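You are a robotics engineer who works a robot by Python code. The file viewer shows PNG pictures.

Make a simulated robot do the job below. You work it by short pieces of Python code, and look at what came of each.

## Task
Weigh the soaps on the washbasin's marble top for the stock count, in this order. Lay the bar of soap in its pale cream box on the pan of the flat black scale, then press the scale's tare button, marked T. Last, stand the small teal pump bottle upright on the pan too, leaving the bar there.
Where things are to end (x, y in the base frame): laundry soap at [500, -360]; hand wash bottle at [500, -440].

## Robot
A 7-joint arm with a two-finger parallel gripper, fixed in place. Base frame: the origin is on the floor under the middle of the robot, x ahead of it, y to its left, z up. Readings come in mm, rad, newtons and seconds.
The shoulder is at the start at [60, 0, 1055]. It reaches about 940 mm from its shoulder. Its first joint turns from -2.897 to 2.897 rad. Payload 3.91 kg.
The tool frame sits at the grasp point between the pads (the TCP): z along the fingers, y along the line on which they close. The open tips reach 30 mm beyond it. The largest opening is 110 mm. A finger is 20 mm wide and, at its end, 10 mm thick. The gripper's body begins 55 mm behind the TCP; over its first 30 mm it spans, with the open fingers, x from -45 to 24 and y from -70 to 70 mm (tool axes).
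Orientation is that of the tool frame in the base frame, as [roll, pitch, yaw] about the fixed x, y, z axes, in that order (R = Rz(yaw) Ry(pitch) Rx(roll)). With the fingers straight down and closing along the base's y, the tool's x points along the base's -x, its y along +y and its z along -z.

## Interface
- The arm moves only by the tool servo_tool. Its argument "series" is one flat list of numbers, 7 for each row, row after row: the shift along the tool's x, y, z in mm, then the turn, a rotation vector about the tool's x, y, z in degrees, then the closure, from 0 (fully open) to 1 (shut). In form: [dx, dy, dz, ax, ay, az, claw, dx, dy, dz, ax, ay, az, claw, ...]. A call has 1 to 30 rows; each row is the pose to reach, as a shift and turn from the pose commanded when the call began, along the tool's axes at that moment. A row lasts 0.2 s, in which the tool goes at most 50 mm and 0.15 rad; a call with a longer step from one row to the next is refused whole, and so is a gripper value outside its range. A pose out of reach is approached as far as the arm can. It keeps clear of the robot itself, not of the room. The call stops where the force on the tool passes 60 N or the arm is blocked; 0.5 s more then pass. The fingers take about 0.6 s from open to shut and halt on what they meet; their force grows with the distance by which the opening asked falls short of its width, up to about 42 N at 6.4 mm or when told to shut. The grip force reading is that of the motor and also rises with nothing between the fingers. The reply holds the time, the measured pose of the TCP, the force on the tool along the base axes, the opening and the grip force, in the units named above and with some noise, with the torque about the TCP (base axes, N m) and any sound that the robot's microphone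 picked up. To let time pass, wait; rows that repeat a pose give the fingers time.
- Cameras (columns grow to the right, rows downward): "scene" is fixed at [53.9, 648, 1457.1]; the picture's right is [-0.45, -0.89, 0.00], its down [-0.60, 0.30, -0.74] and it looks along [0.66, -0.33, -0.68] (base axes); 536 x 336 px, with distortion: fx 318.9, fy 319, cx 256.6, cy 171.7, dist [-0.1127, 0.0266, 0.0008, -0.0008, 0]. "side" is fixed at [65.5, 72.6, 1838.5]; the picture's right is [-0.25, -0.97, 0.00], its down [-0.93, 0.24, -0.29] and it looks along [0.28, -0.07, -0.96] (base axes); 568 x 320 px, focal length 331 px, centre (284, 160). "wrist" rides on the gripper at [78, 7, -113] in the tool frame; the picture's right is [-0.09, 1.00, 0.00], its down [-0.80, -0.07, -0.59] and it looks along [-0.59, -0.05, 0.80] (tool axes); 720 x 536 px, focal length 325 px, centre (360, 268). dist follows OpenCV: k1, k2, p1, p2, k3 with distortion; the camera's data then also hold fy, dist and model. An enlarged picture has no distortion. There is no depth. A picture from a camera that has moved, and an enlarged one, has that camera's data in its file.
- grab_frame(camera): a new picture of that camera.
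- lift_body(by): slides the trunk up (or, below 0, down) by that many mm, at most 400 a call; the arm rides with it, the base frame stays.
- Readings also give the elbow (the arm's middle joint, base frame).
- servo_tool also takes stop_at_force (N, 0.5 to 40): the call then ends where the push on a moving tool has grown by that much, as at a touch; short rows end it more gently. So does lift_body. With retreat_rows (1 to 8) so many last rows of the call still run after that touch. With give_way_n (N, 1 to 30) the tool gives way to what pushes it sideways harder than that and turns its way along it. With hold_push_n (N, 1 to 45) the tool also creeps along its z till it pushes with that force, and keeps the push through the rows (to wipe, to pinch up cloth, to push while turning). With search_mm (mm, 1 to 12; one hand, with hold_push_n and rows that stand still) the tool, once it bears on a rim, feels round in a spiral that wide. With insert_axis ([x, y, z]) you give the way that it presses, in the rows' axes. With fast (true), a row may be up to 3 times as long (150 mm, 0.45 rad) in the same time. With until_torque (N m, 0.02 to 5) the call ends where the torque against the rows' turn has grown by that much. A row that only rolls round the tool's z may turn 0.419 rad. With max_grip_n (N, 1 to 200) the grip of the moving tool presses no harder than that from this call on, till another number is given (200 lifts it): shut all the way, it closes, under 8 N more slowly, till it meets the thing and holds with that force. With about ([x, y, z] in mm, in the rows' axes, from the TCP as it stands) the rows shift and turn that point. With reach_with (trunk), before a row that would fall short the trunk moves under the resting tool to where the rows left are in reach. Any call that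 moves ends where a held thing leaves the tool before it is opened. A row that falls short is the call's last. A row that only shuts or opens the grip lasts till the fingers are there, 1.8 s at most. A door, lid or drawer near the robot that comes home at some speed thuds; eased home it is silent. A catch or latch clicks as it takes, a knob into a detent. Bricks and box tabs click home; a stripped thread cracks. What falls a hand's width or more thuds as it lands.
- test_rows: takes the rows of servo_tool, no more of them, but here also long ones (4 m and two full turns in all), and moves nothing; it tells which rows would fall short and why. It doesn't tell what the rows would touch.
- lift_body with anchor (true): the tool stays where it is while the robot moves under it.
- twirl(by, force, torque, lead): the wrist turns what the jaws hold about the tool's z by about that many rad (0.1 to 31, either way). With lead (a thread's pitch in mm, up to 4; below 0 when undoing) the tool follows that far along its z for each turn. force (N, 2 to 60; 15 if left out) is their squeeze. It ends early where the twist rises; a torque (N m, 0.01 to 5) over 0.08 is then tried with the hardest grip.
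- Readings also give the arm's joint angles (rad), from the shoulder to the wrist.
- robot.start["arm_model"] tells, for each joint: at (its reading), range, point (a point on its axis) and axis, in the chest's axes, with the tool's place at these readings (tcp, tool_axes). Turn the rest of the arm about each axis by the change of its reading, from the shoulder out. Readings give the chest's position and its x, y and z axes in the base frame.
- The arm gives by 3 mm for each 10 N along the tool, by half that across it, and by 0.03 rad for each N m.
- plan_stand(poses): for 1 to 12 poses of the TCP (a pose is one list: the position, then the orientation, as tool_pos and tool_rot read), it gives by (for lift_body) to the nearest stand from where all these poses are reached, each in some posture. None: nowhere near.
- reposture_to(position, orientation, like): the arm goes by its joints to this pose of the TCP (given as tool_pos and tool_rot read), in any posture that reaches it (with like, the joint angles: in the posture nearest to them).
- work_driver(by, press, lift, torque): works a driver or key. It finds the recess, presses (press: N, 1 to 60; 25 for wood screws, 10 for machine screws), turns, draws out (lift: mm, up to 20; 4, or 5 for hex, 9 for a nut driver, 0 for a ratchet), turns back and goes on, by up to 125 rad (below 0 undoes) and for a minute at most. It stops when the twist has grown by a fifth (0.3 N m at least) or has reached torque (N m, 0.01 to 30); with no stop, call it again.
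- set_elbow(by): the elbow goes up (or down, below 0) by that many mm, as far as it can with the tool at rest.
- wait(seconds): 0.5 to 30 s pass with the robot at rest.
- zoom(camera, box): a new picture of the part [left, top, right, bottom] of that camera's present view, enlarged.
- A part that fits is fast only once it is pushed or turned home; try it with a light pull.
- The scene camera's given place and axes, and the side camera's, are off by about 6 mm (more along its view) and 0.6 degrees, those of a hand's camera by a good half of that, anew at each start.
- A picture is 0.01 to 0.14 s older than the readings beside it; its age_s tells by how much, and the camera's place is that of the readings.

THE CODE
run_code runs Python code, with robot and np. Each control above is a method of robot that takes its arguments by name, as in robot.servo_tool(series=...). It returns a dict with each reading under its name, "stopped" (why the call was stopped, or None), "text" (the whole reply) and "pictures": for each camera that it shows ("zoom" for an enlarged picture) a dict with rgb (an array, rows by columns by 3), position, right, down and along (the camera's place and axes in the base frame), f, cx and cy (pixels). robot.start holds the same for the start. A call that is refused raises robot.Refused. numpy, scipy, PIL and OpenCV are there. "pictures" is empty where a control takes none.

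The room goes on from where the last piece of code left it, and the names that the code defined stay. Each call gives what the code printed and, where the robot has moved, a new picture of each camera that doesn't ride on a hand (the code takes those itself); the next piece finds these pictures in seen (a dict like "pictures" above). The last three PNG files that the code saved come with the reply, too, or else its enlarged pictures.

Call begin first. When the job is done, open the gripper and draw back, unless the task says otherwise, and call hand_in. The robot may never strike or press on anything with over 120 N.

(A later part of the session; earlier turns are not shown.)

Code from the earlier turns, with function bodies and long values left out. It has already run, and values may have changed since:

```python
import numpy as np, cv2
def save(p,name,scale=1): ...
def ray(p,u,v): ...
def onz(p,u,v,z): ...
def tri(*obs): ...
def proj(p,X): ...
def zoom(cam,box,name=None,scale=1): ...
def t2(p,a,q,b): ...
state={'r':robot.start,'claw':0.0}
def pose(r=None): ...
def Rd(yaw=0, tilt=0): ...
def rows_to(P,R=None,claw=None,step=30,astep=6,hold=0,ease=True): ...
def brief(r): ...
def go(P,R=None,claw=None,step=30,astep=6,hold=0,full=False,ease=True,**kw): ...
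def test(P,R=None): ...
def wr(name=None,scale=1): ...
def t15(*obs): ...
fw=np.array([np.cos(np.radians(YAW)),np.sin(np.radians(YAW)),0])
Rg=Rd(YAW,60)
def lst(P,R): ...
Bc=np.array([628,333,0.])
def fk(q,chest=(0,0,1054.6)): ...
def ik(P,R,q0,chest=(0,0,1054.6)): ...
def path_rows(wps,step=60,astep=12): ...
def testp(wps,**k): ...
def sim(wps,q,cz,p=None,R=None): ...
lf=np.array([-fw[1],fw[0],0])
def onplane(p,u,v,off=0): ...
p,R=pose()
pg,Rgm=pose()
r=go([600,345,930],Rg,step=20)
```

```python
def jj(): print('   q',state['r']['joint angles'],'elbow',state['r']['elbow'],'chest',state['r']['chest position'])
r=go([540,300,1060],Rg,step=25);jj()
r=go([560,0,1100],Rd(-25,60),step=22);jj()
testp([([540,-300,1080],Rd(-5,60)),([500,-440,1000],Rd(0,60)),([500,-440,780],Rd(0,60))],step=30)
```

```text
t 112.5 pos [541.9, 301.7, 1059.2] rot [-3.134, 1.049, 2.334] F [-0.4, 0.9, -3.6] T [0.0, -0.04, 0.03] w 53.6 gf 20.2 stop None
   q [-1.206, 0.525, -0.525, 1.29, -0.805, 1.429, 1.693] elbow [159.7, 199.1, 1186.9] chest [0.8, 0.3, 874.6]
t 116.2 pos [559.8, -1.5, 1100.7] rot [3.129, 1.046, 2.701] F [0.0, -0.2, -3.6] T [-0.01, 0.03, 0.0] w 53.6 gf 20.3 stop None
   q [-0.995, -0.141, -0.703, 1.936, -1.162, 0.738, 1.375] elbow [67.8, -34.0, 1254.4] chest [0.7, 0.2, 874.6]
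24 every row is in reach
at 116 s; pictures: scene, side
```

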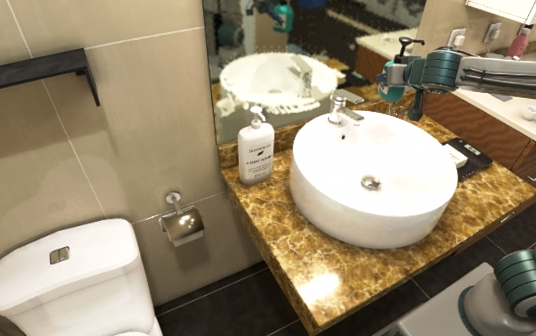

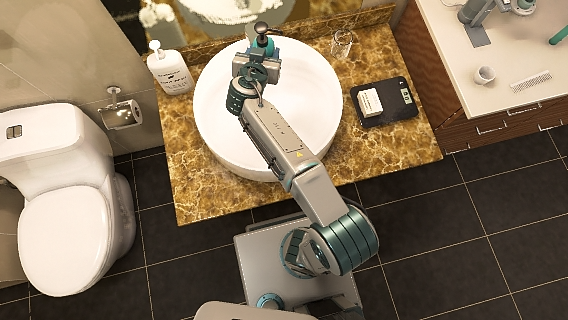

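```python
r=go([540,-300,1080],Rd(-5,60),step=22);jj()
r=go([497,-440,1000],Rd(0,60),step=20);jj()
testp([([497,-440,780],Rd(0,60))],step=15)
w21=wr('a.png',1.5)
```

```text
t 119.9 pos [539.5, -299.6, 1081.4] rot [-3.126, 1.047, 3.062] F [0.4, -0.1, -2.9] T [-0.01, 0.01, -0.01] w 53.6 gf 19.8 stop None
   q [-1.272, -0.845, -1.283, 1.789, -1.033, 0.606, 0.26] elbow [12.0, -273.8, 1135.9] chest [0.7, -0.1, 874.1]
t 122.6 pos [498.4, -440.4, 998.7] rot [3.14, 1.047, 3.14] F [-0.9, -0.3, -3.1] T [-0.01, 0.0, 0.0] w 53.6 gf 20.4 stop None
   q [-1.281, -1.237, -1.307, 1.613, -1.016, 0.775, -0.227] elbow [-7.6, -350.0, 1007.3] chest [-0.2, 0.2, 875.5]
15 every row is in reach
at 123 s; pictures: scene, side, a.png
```

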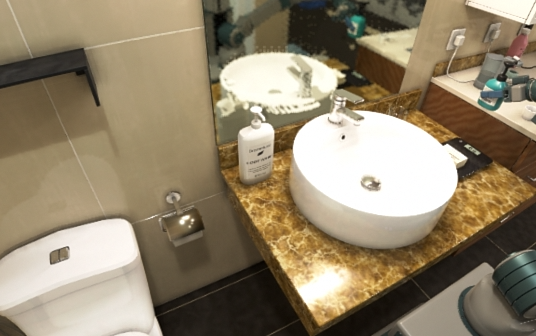

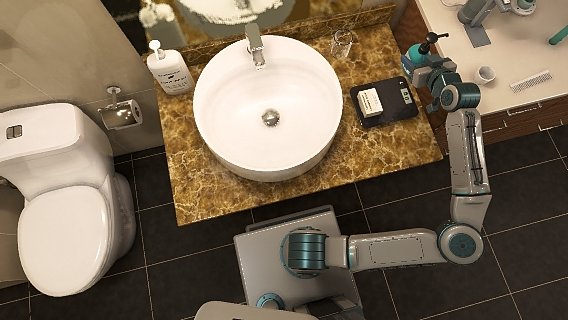

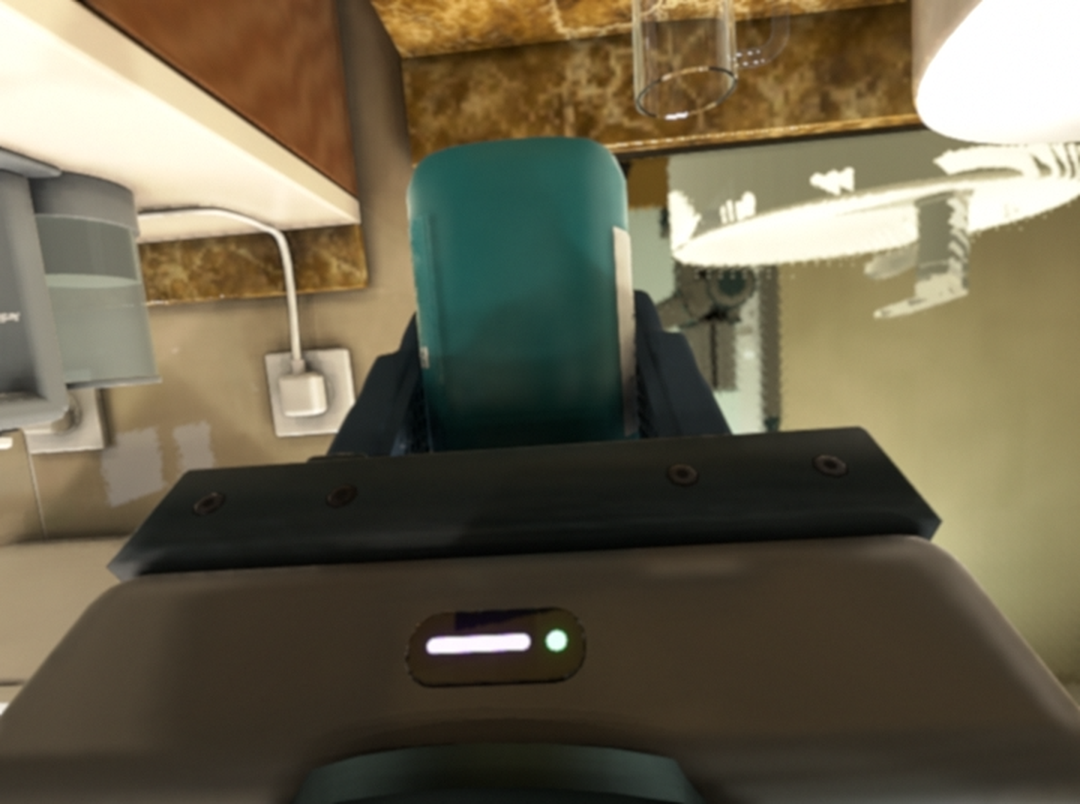

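```python
r=go([495.5,-440,900],Rd(0,60),step=15);jj()
r=go([495.5,-440,840],Rd(0,60),step=10,hold=2);jj()
w22=wr('a.png',1.5)
z=zoom('side',[345,55,465,135],'b.png',2)
z2=zoom('scene',[430,105,530,185],'c.png',2)
```

```text
t 124.7 pos [495.5, -442.1, 899.6] rot [3.141, 1.047, 3.14] F [0.6, -0.4, -3.7] T [-0.02, -0.01, -0.01] w 53.6 gf 20.6 stop None
   q [-1.237, -1.258, -1.518, 1.747, -0.998, 0.539, -0.297] elbow [-19.4, -353.5, 991.7] chest [-0.2, 0.1, 875.2]
t 126.7 pos [495.6, -438.0, 841.1] rot [3.14, 1.047, 3.14] F [-0.9, 0.1, -2.9] T [0.01, -0.03, 0.0] w 53.6 gf 20.9 stop None
   q [-1.241, -1.278, -1.653, 1.803, -1.011, 0.401, -0.335] elbow [-24.4, -356.9, 985.3] chest [-0.3, -0.8, 877.0]
at 127 s; pictures: scene, side, a.png, b.png, c.png
```

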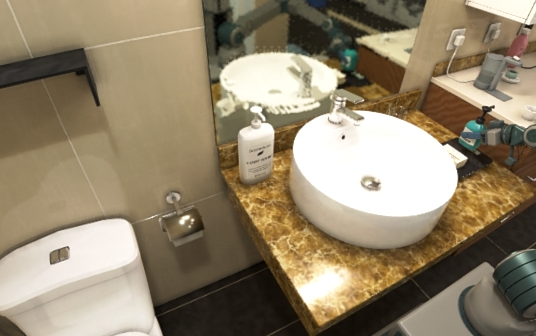

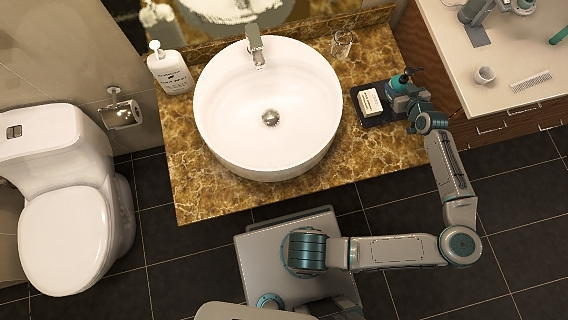

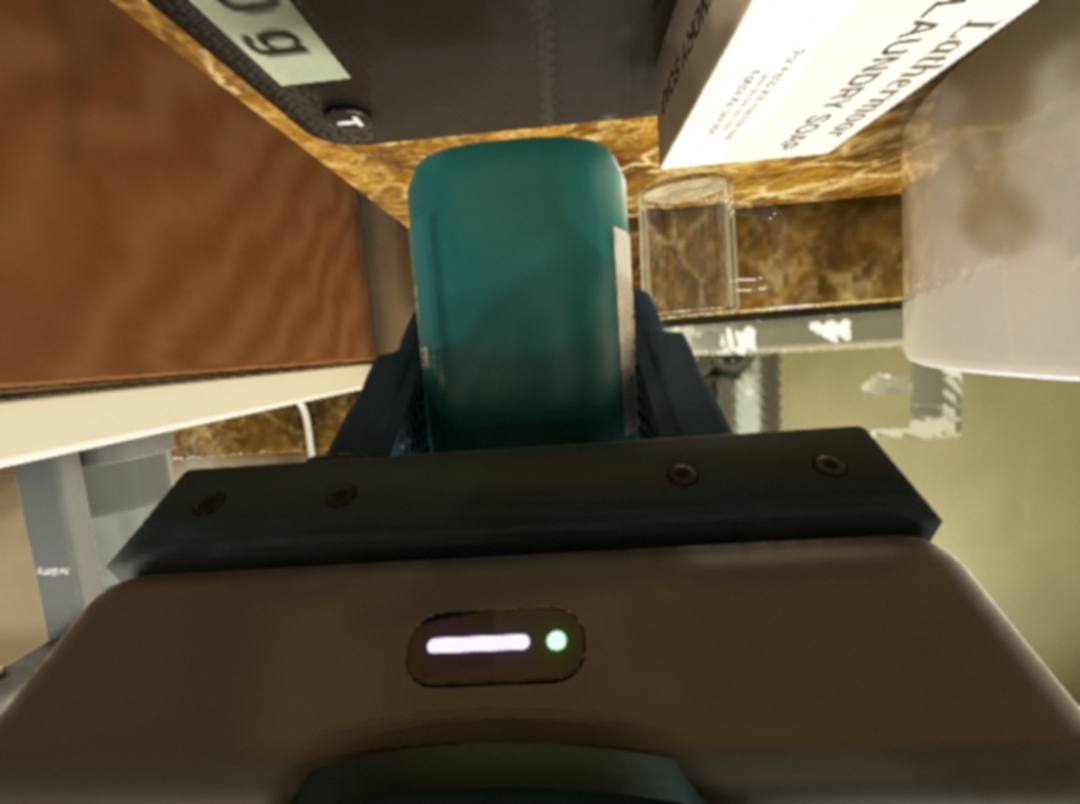

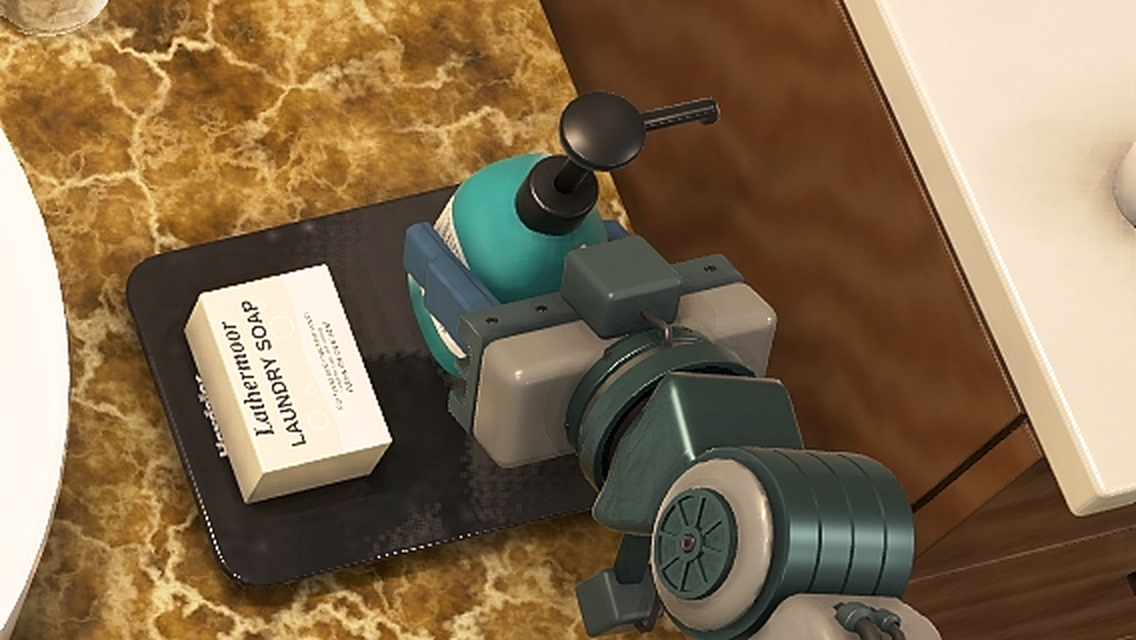

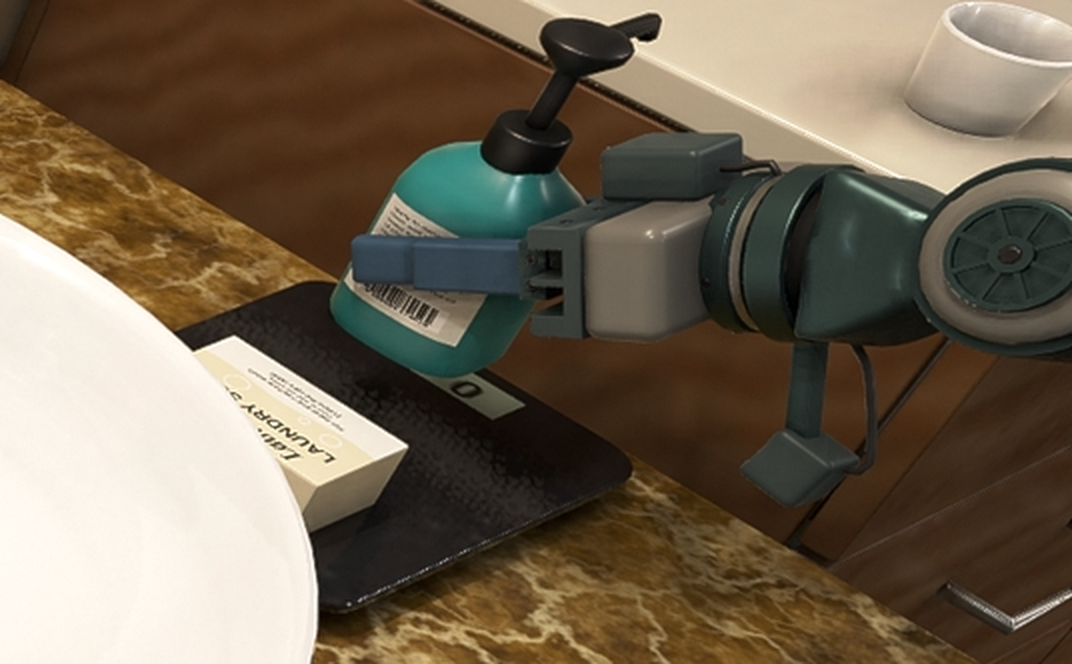

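```python
r=go([495.5,-441,802],Rd(0,59.8),step=6,hold=2,stop_at_force=3);jj()
assert not r['stopped']
r=go([495.5,-440.5,785],Rd(0,59.8),step=1.0,ease=False,stop_at_force=4,full=True)
r=robot.wait(seconds=1.0);state['r']=r;print(r['text'])
w23=wr('a.png',1.5)
z2=zoom('scene',[430,115,530,195],'c.png',2)
```

```text
t 129.2 pos [495.5, -441.4, 801.2] rot [3.139, 1.045, -3.136] F [0.0, 1.1, -3.1] T [-0.01, 0.02, 0.0] w 53.6 gf 20.5 stop None
   q [-1.257, -1.29, -1.745, 1.803, -0.932, 0.325, -0.449] elbow [-16.3, -358.9, 973.1] chest [-0.6, 0.1, 875.2]
clock: 132.8
tool_pos: [494.6, -440.9, 789.9]
tool_rot: [3.136, 1.046, 3.138]
contact_force: [-0.6, 0.1, -3.3]
ft_torque: [0.0, 0.04, 0.01]
grip_width: 53.6
gripper_force: 20.6
joint angles: [-1.262, -1.288, -1.773, 1.812, -0.944, 0.293, -0.44]
elbow: [-18.3, -359.4, 971.3]
joints allow a turn about the tool's z of: [5.236, -2.793]
trunk travel left (down, up): [-320.0, 290.0]
chest position: [-0.6, 0.1, 875.2]
chest axes: [[1.0, 0.0, -0.0001], [0.0, 1.0, 0.0003], [0.0001, -0.0003, 1.0]]
stopped in row 15: the force on the tool changed by as much as was asked; the commanded pose now lies on the row's line, as far along as the tool got
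clock: 133.8
tool_pos: [494.8, -440.9, 789.9]
tool_rot: [3.136, 1.046, 3.138]
contact_force: [-0.3, 0.1, -2.7]
mean force: [0.08, 0.0, -2.69]
ft_torque: [0.04, 0.03, 0.02]
grip_width: 53.6
gripper_force: 20.8
joint angles: [-1.262, -1.288, -1.773, 1.812, -0.944, 0.293, -0.44]
elbow: [-18.3, -359.4, 971.3]
trunk travel left (down, up): [-320.0, 290.0]
chest position: [-0.6, -0.0, 875.2]
chest axes: [[1.0, 0.0, -0.0002], [0.0, 1.0, 0.0003], [0.0002, -0.0003, 1.0]]
at 134 s; pictures: scene, side, a.png, c.png
```

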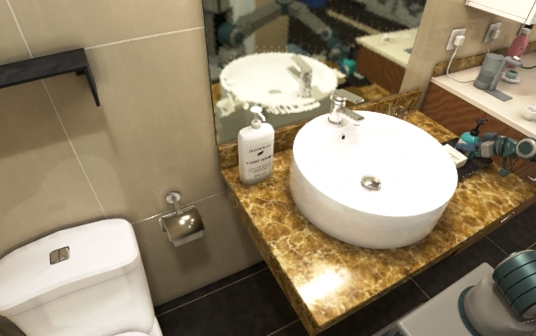

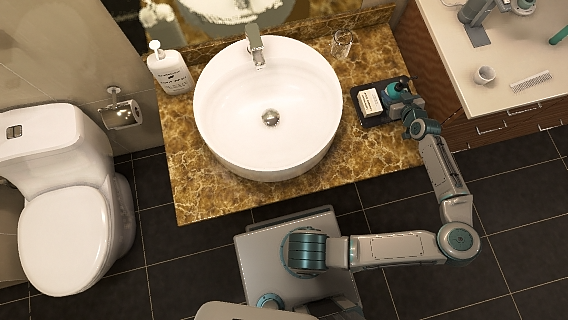

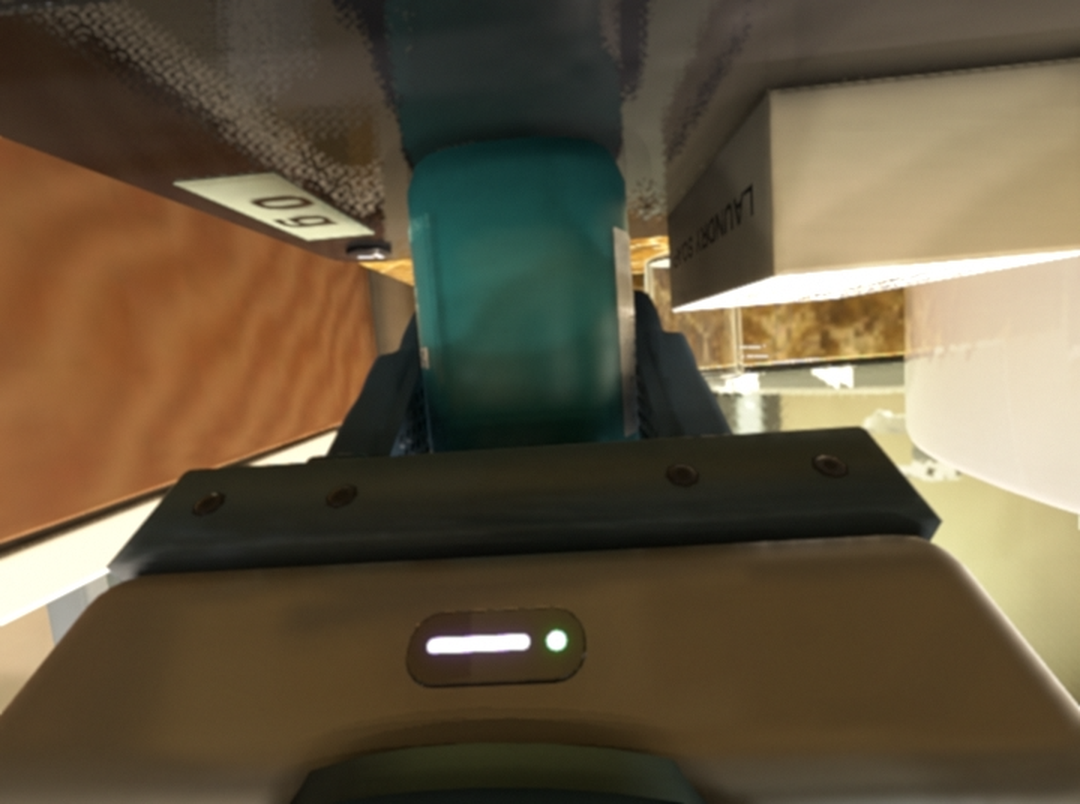

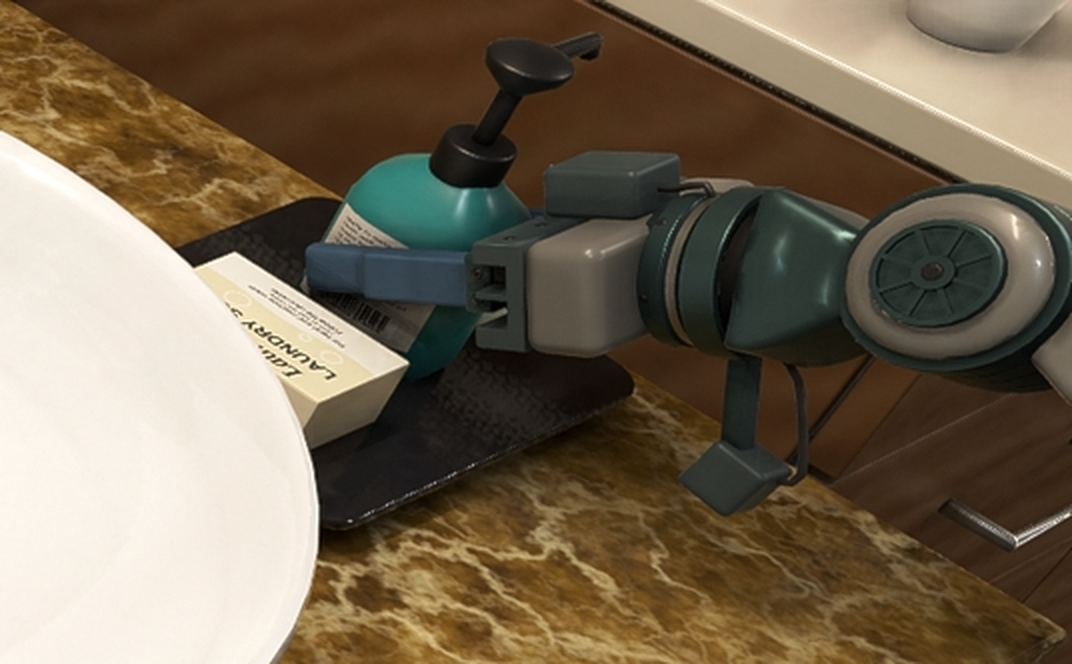

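```python
p,R=pose();d=R.T@np.array([0,0,-1.0])
r=robot.servo_tool(series=[float(x) for x in (list(d*1.0)+[0,0,0,1])*5]);state['r']=r;print(r['text'])
r=robot.servo_tool(series=[0,0,0,0,0,0,0.47]*2+[0,0,0,0,0,0,0.38]*3);state['r']=r;state['claw']=0.38;print(r['text'])
r=robot.wait(seconds=1.0);state['r']=r
w24=wr('a.png',1.5)
```

```text
clock: 134.9
tool_pos: [495.0, -440.9, 789.8]
tool_rot: [3.139, 1.046, 3.14]
contact_force: [0.6, -0.2, 0.0]
mean force: [0.32, 0.35, -0.24]
ft_torque: [-0.07, 0.03, 0.0]
grip_width: 53.6
gripper_force: 20.3
joint angles: [-1.262, -1.288, -1.775, 1.812, -0.946, 0.291, -0.44]
elbow: [-18.3, -359.4, 971.3]
joints allow a turn about the tool's z of: [5.236, -2.793]
trunk travel left (down, up): [-320.0, 290.0]
chest position: [-0.7, 0.2, 875.2]
chest axes: [[1.0, 0.0001, 0.0], [-0.0001, 1.0, 0.0001], [0.0, -0.0001, 1.0]]
clock: 136.9
tool_pos: [495.1, -439.4, 787.6]
tool_rot: [3.141, 1.046, -3.141]
contact_force: [0.1, -0.4, -0.7]
mean force: [-0.1, 0.12, -0.07]
ft_torque: [-0.01, 0.0, -0.03]
grip_width: 68.6
gripper_force: 0.0
joint angles: [-1.264, -1.288, -1.778, 1.813, -0.948, 0.288, -0.438]
elbow: [-12.7, -361.1, 974.1]
joints allow a turn about the tool's z of: [5.236, -2.793]
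trunk travel left (down, up): [-320.0, 290.0]
chest position: [-0.7, 0.2, 875.2]
chest axes: [[1.0, 0.0, 0.0], [0.0, 1.0, 0.0001], [0.0, -0.0001, 1.0]]
at 138 s; pictures: scene, side, a.png
```

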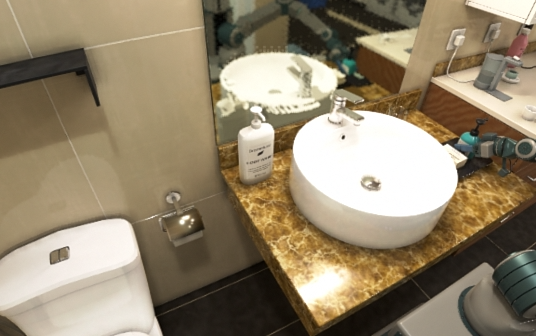

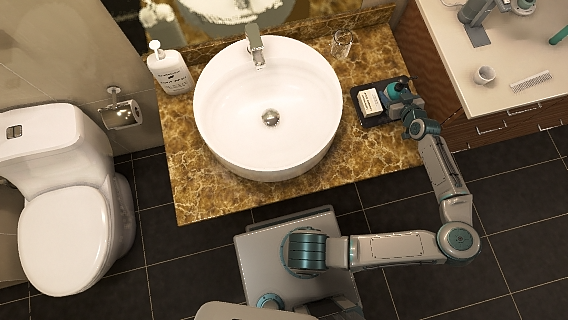

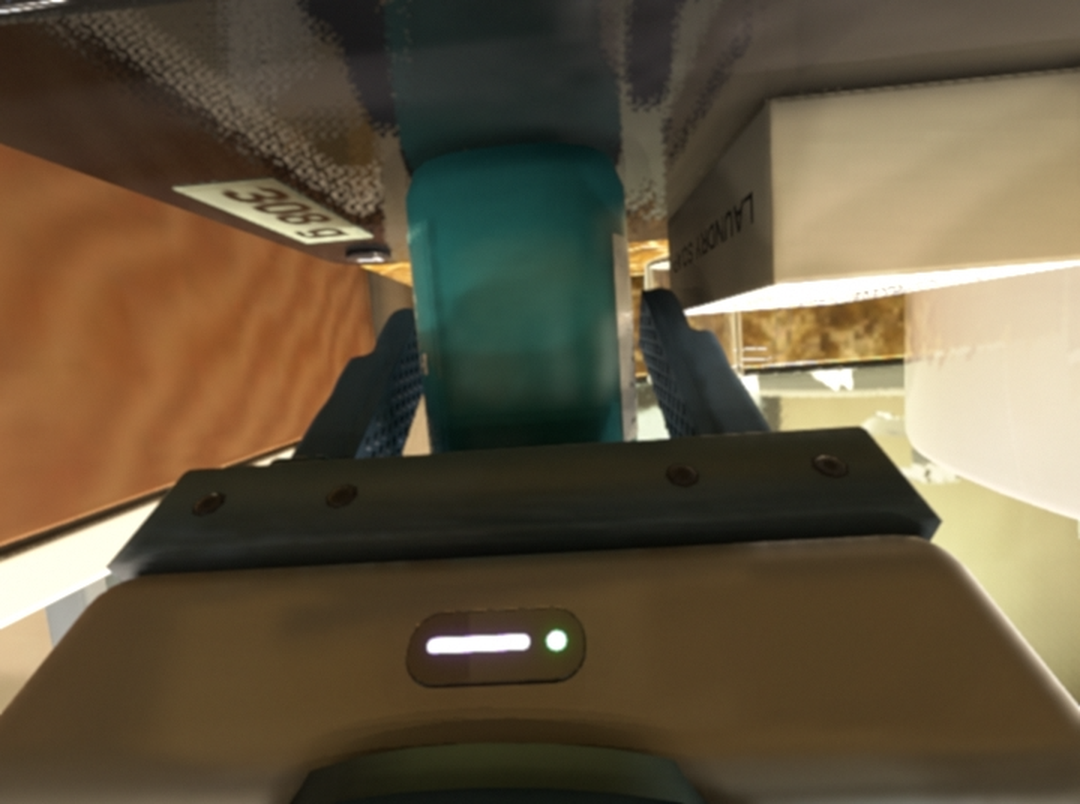

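```python
p,R=pose()
testp([(p-100*R[:,2],R),([420,-440,980],R)],step=20)
r=go([p[0]-22,-440.5,p[2]+14],Rd(0,60),step=5,stop_at_force=3);jj()
assert not r['stopped']
r=go([p[0]-90,-440.5,p[2]+54],Rd(0,60),step=8,stop_at_force=3);jj()
assert not r['stopped']
w25=wr('a.png',1.5)
r=go([400,-440,960],Rd(0,60),step=15,claw=0.0);jj()
r=robot.wait(seconds=2.0);state['r']=r
z=zoom('side',[345,55,465,135],'b.png',2)
z2=zoom('scene',[430,105,530,185],'c.png',2)
```

```text
14 every row is in reach
t 140.0 pos [472.2, -441.6, 803.5] rot [3.141, 1.046, 3.14] F [-0.6, 1.0, 0.8] T [0.01, 0.03, -0.03] w 68.6 gf 0.0 stop None
   q [-1.199, -1.283, -1.733, 1.847, -0.929, 0.326, -0.457] elbow [-38.5, -352.4, 977.4] chest [-0.7, 0.2, 875.2]
t 143.8 pos [405.2, -441.7, 840.9] rot [3.141, 1.046, -3.141] F [-0.1, -0.4, -0.8] T [0.02, -0.03, -0.03] w 68.6 gf 0.0 stop None
   q [-1.005, -1.278, -1.611, 1.937, -0.841, 0.438, -0.545] elbow [-104.0, -326.3, 984.9] chest [-0.8, -0.3, 876.0]
t 146.3 pos [399.9, -439.5, 959.8] rot [3.139, 1.046, 3.14] F [-0.3, 0.0, -0.1] T [0.02, -0.01, -0.02] w 109.8 gf 0.0 stop None
   q [-0.976, -1.157, -1.408, 1.836, -0.7, 0.625, -0.503] elbow [-103.3, -308.0, 1031.7] chest [-0.7, -0.2, 875.9]
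at 148 s; pictures: scene, side, a.png, b.png, c.png
```

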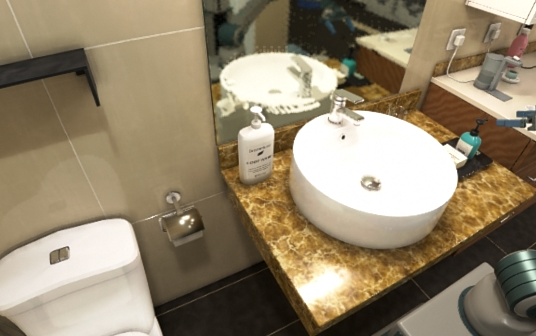

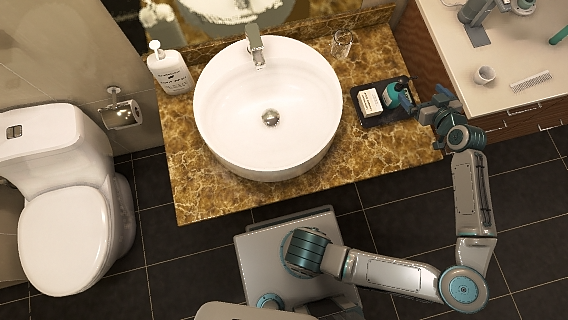

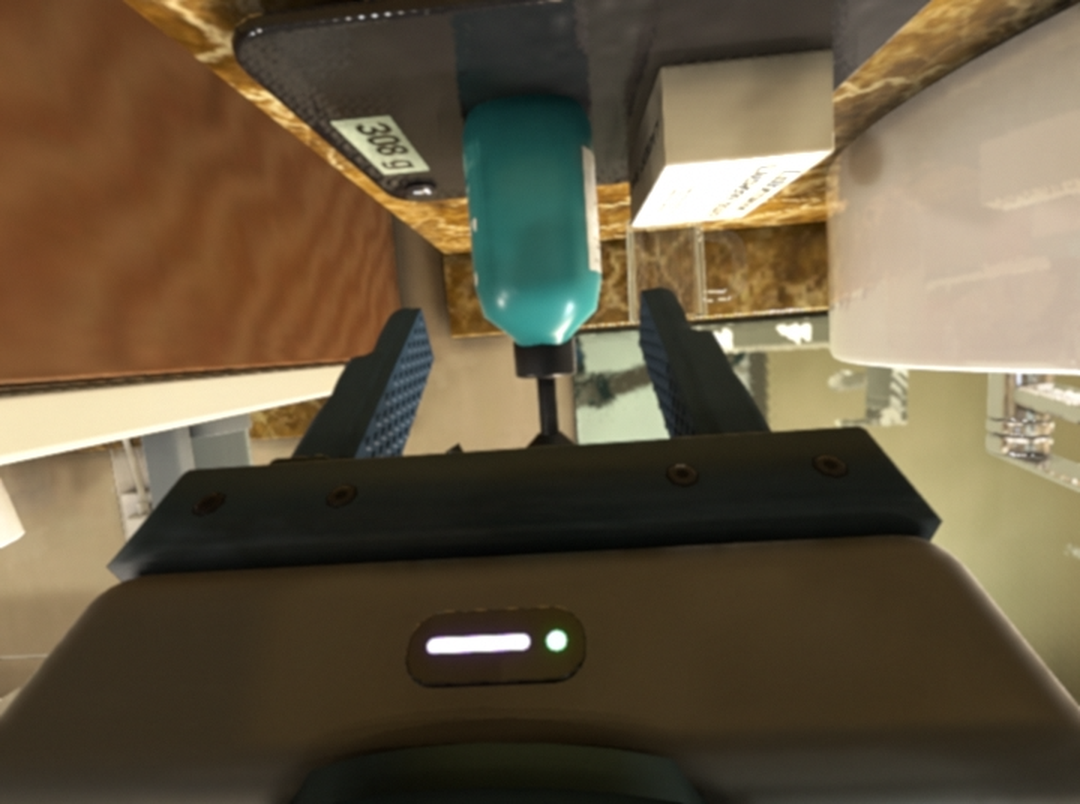

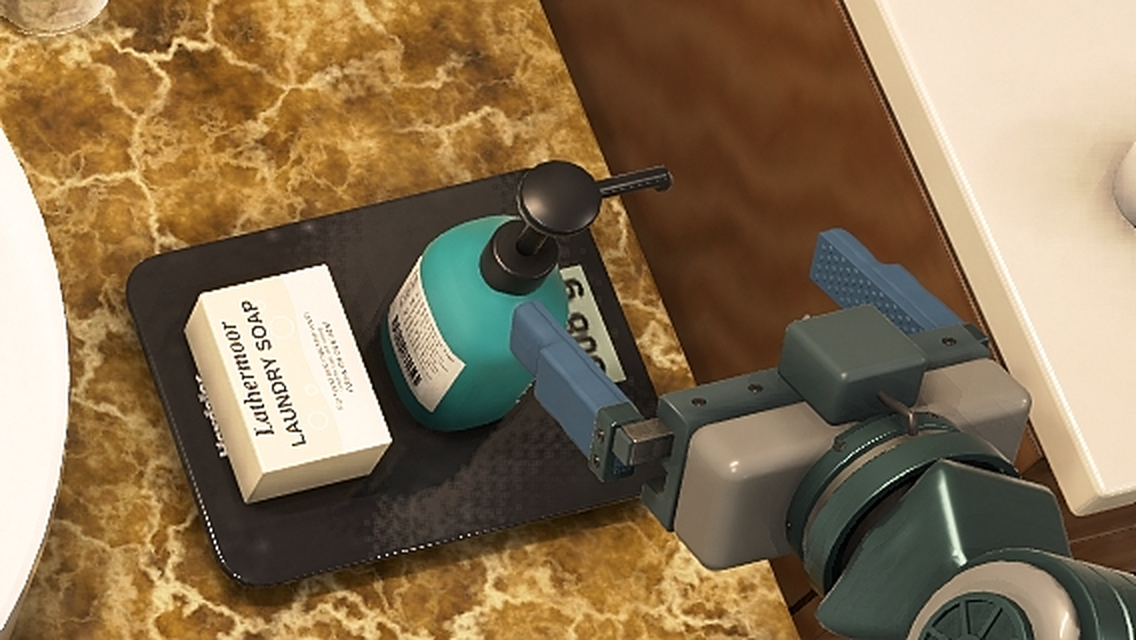

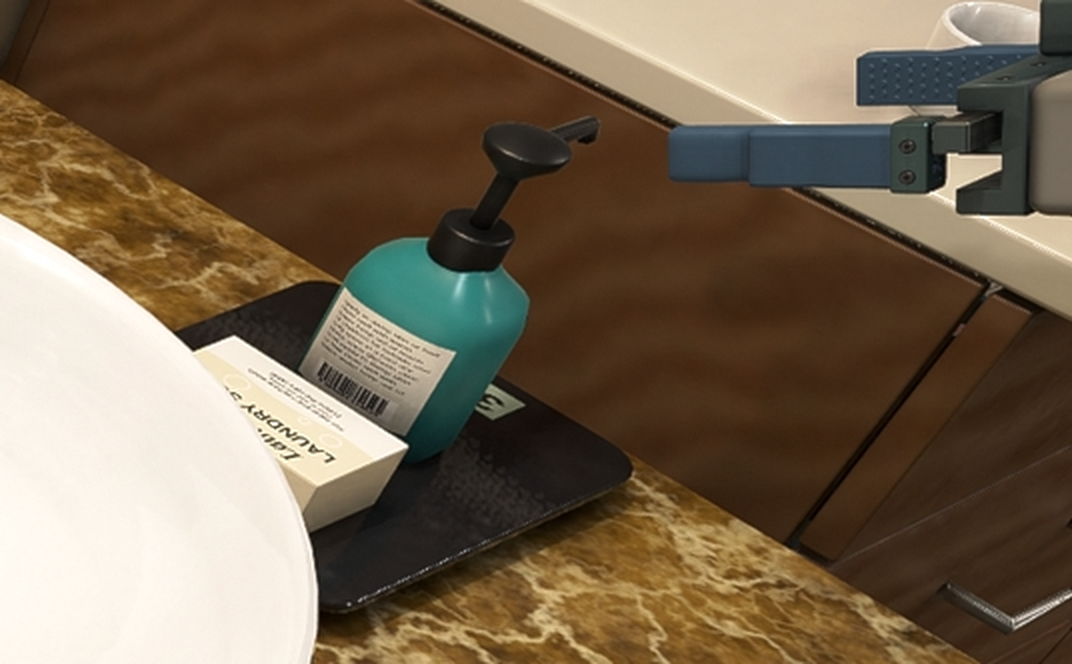

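```python
print('pump',t2(z,(560,197),z2,(527,148)))
a=t2(z,(327,264),z2,(236,336));b=t2(z,(392,439),z2,(408,445));c=t2(z,(261,474),z2,(317,485))
print(a,b,c,'box centre',(a[0]+c[0])/2)
r=go([400,-420,1040],Rd(0,60),step=15);jj()
r=robot.wait(seconds=2.0);state['r']=r
z=zoom('side',[345,65,440,130],'b.png',2)
```

```text
pump (array([ 501.6, -443.9,  883.3]), [5.6, 5.6])
(array([ 549.4, -393.2,  767. ]), [5.8, 5.8]) (array([ 460.5, -392.9,  766.9]), [5.8, 5.8]) (array([ 459.1, -331.1,  768.1]), [5.2, 5.2]) box centre [ 504.25 -362.15  767.55]
t 150.2 pos [399.8, -417.4, 1041.5] rot [3.139, 1.046, 3.14] F [0.2, -0.3, -1.0] T [0.02, 0.0, -0.01] w 109.8 gf 0.0 stop None
   q [-0.96, -1.052, -1.285, 1.765, -0.611, 0.73, -0.45] elbow [-96.8, -287.1, 1073.1] chest [-0.8, -0.1, 875.9]
at 152 s; pictures: scene, side, b.png
```

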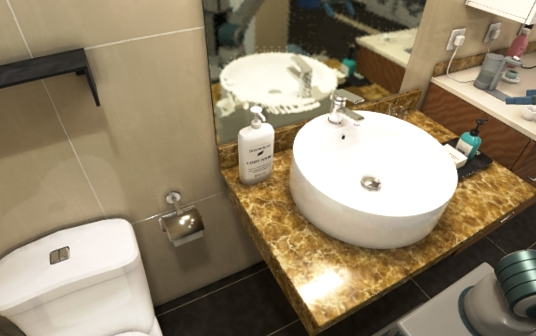

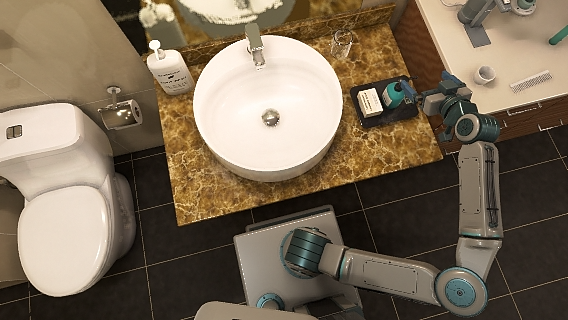

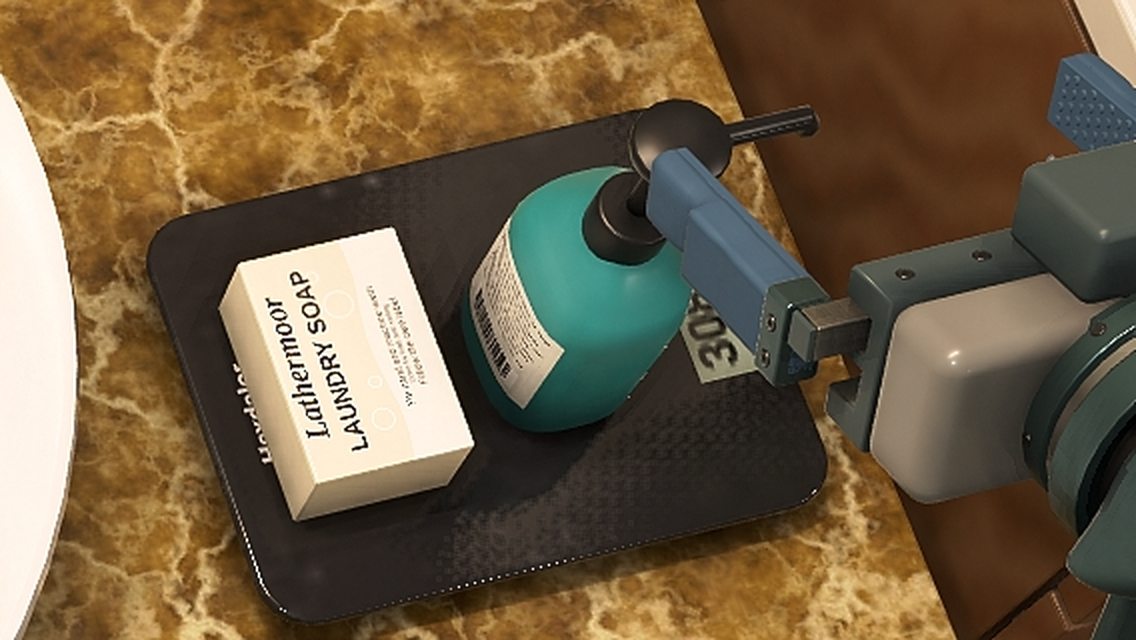

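Request:
hand_in()

```text
Handed in.
```

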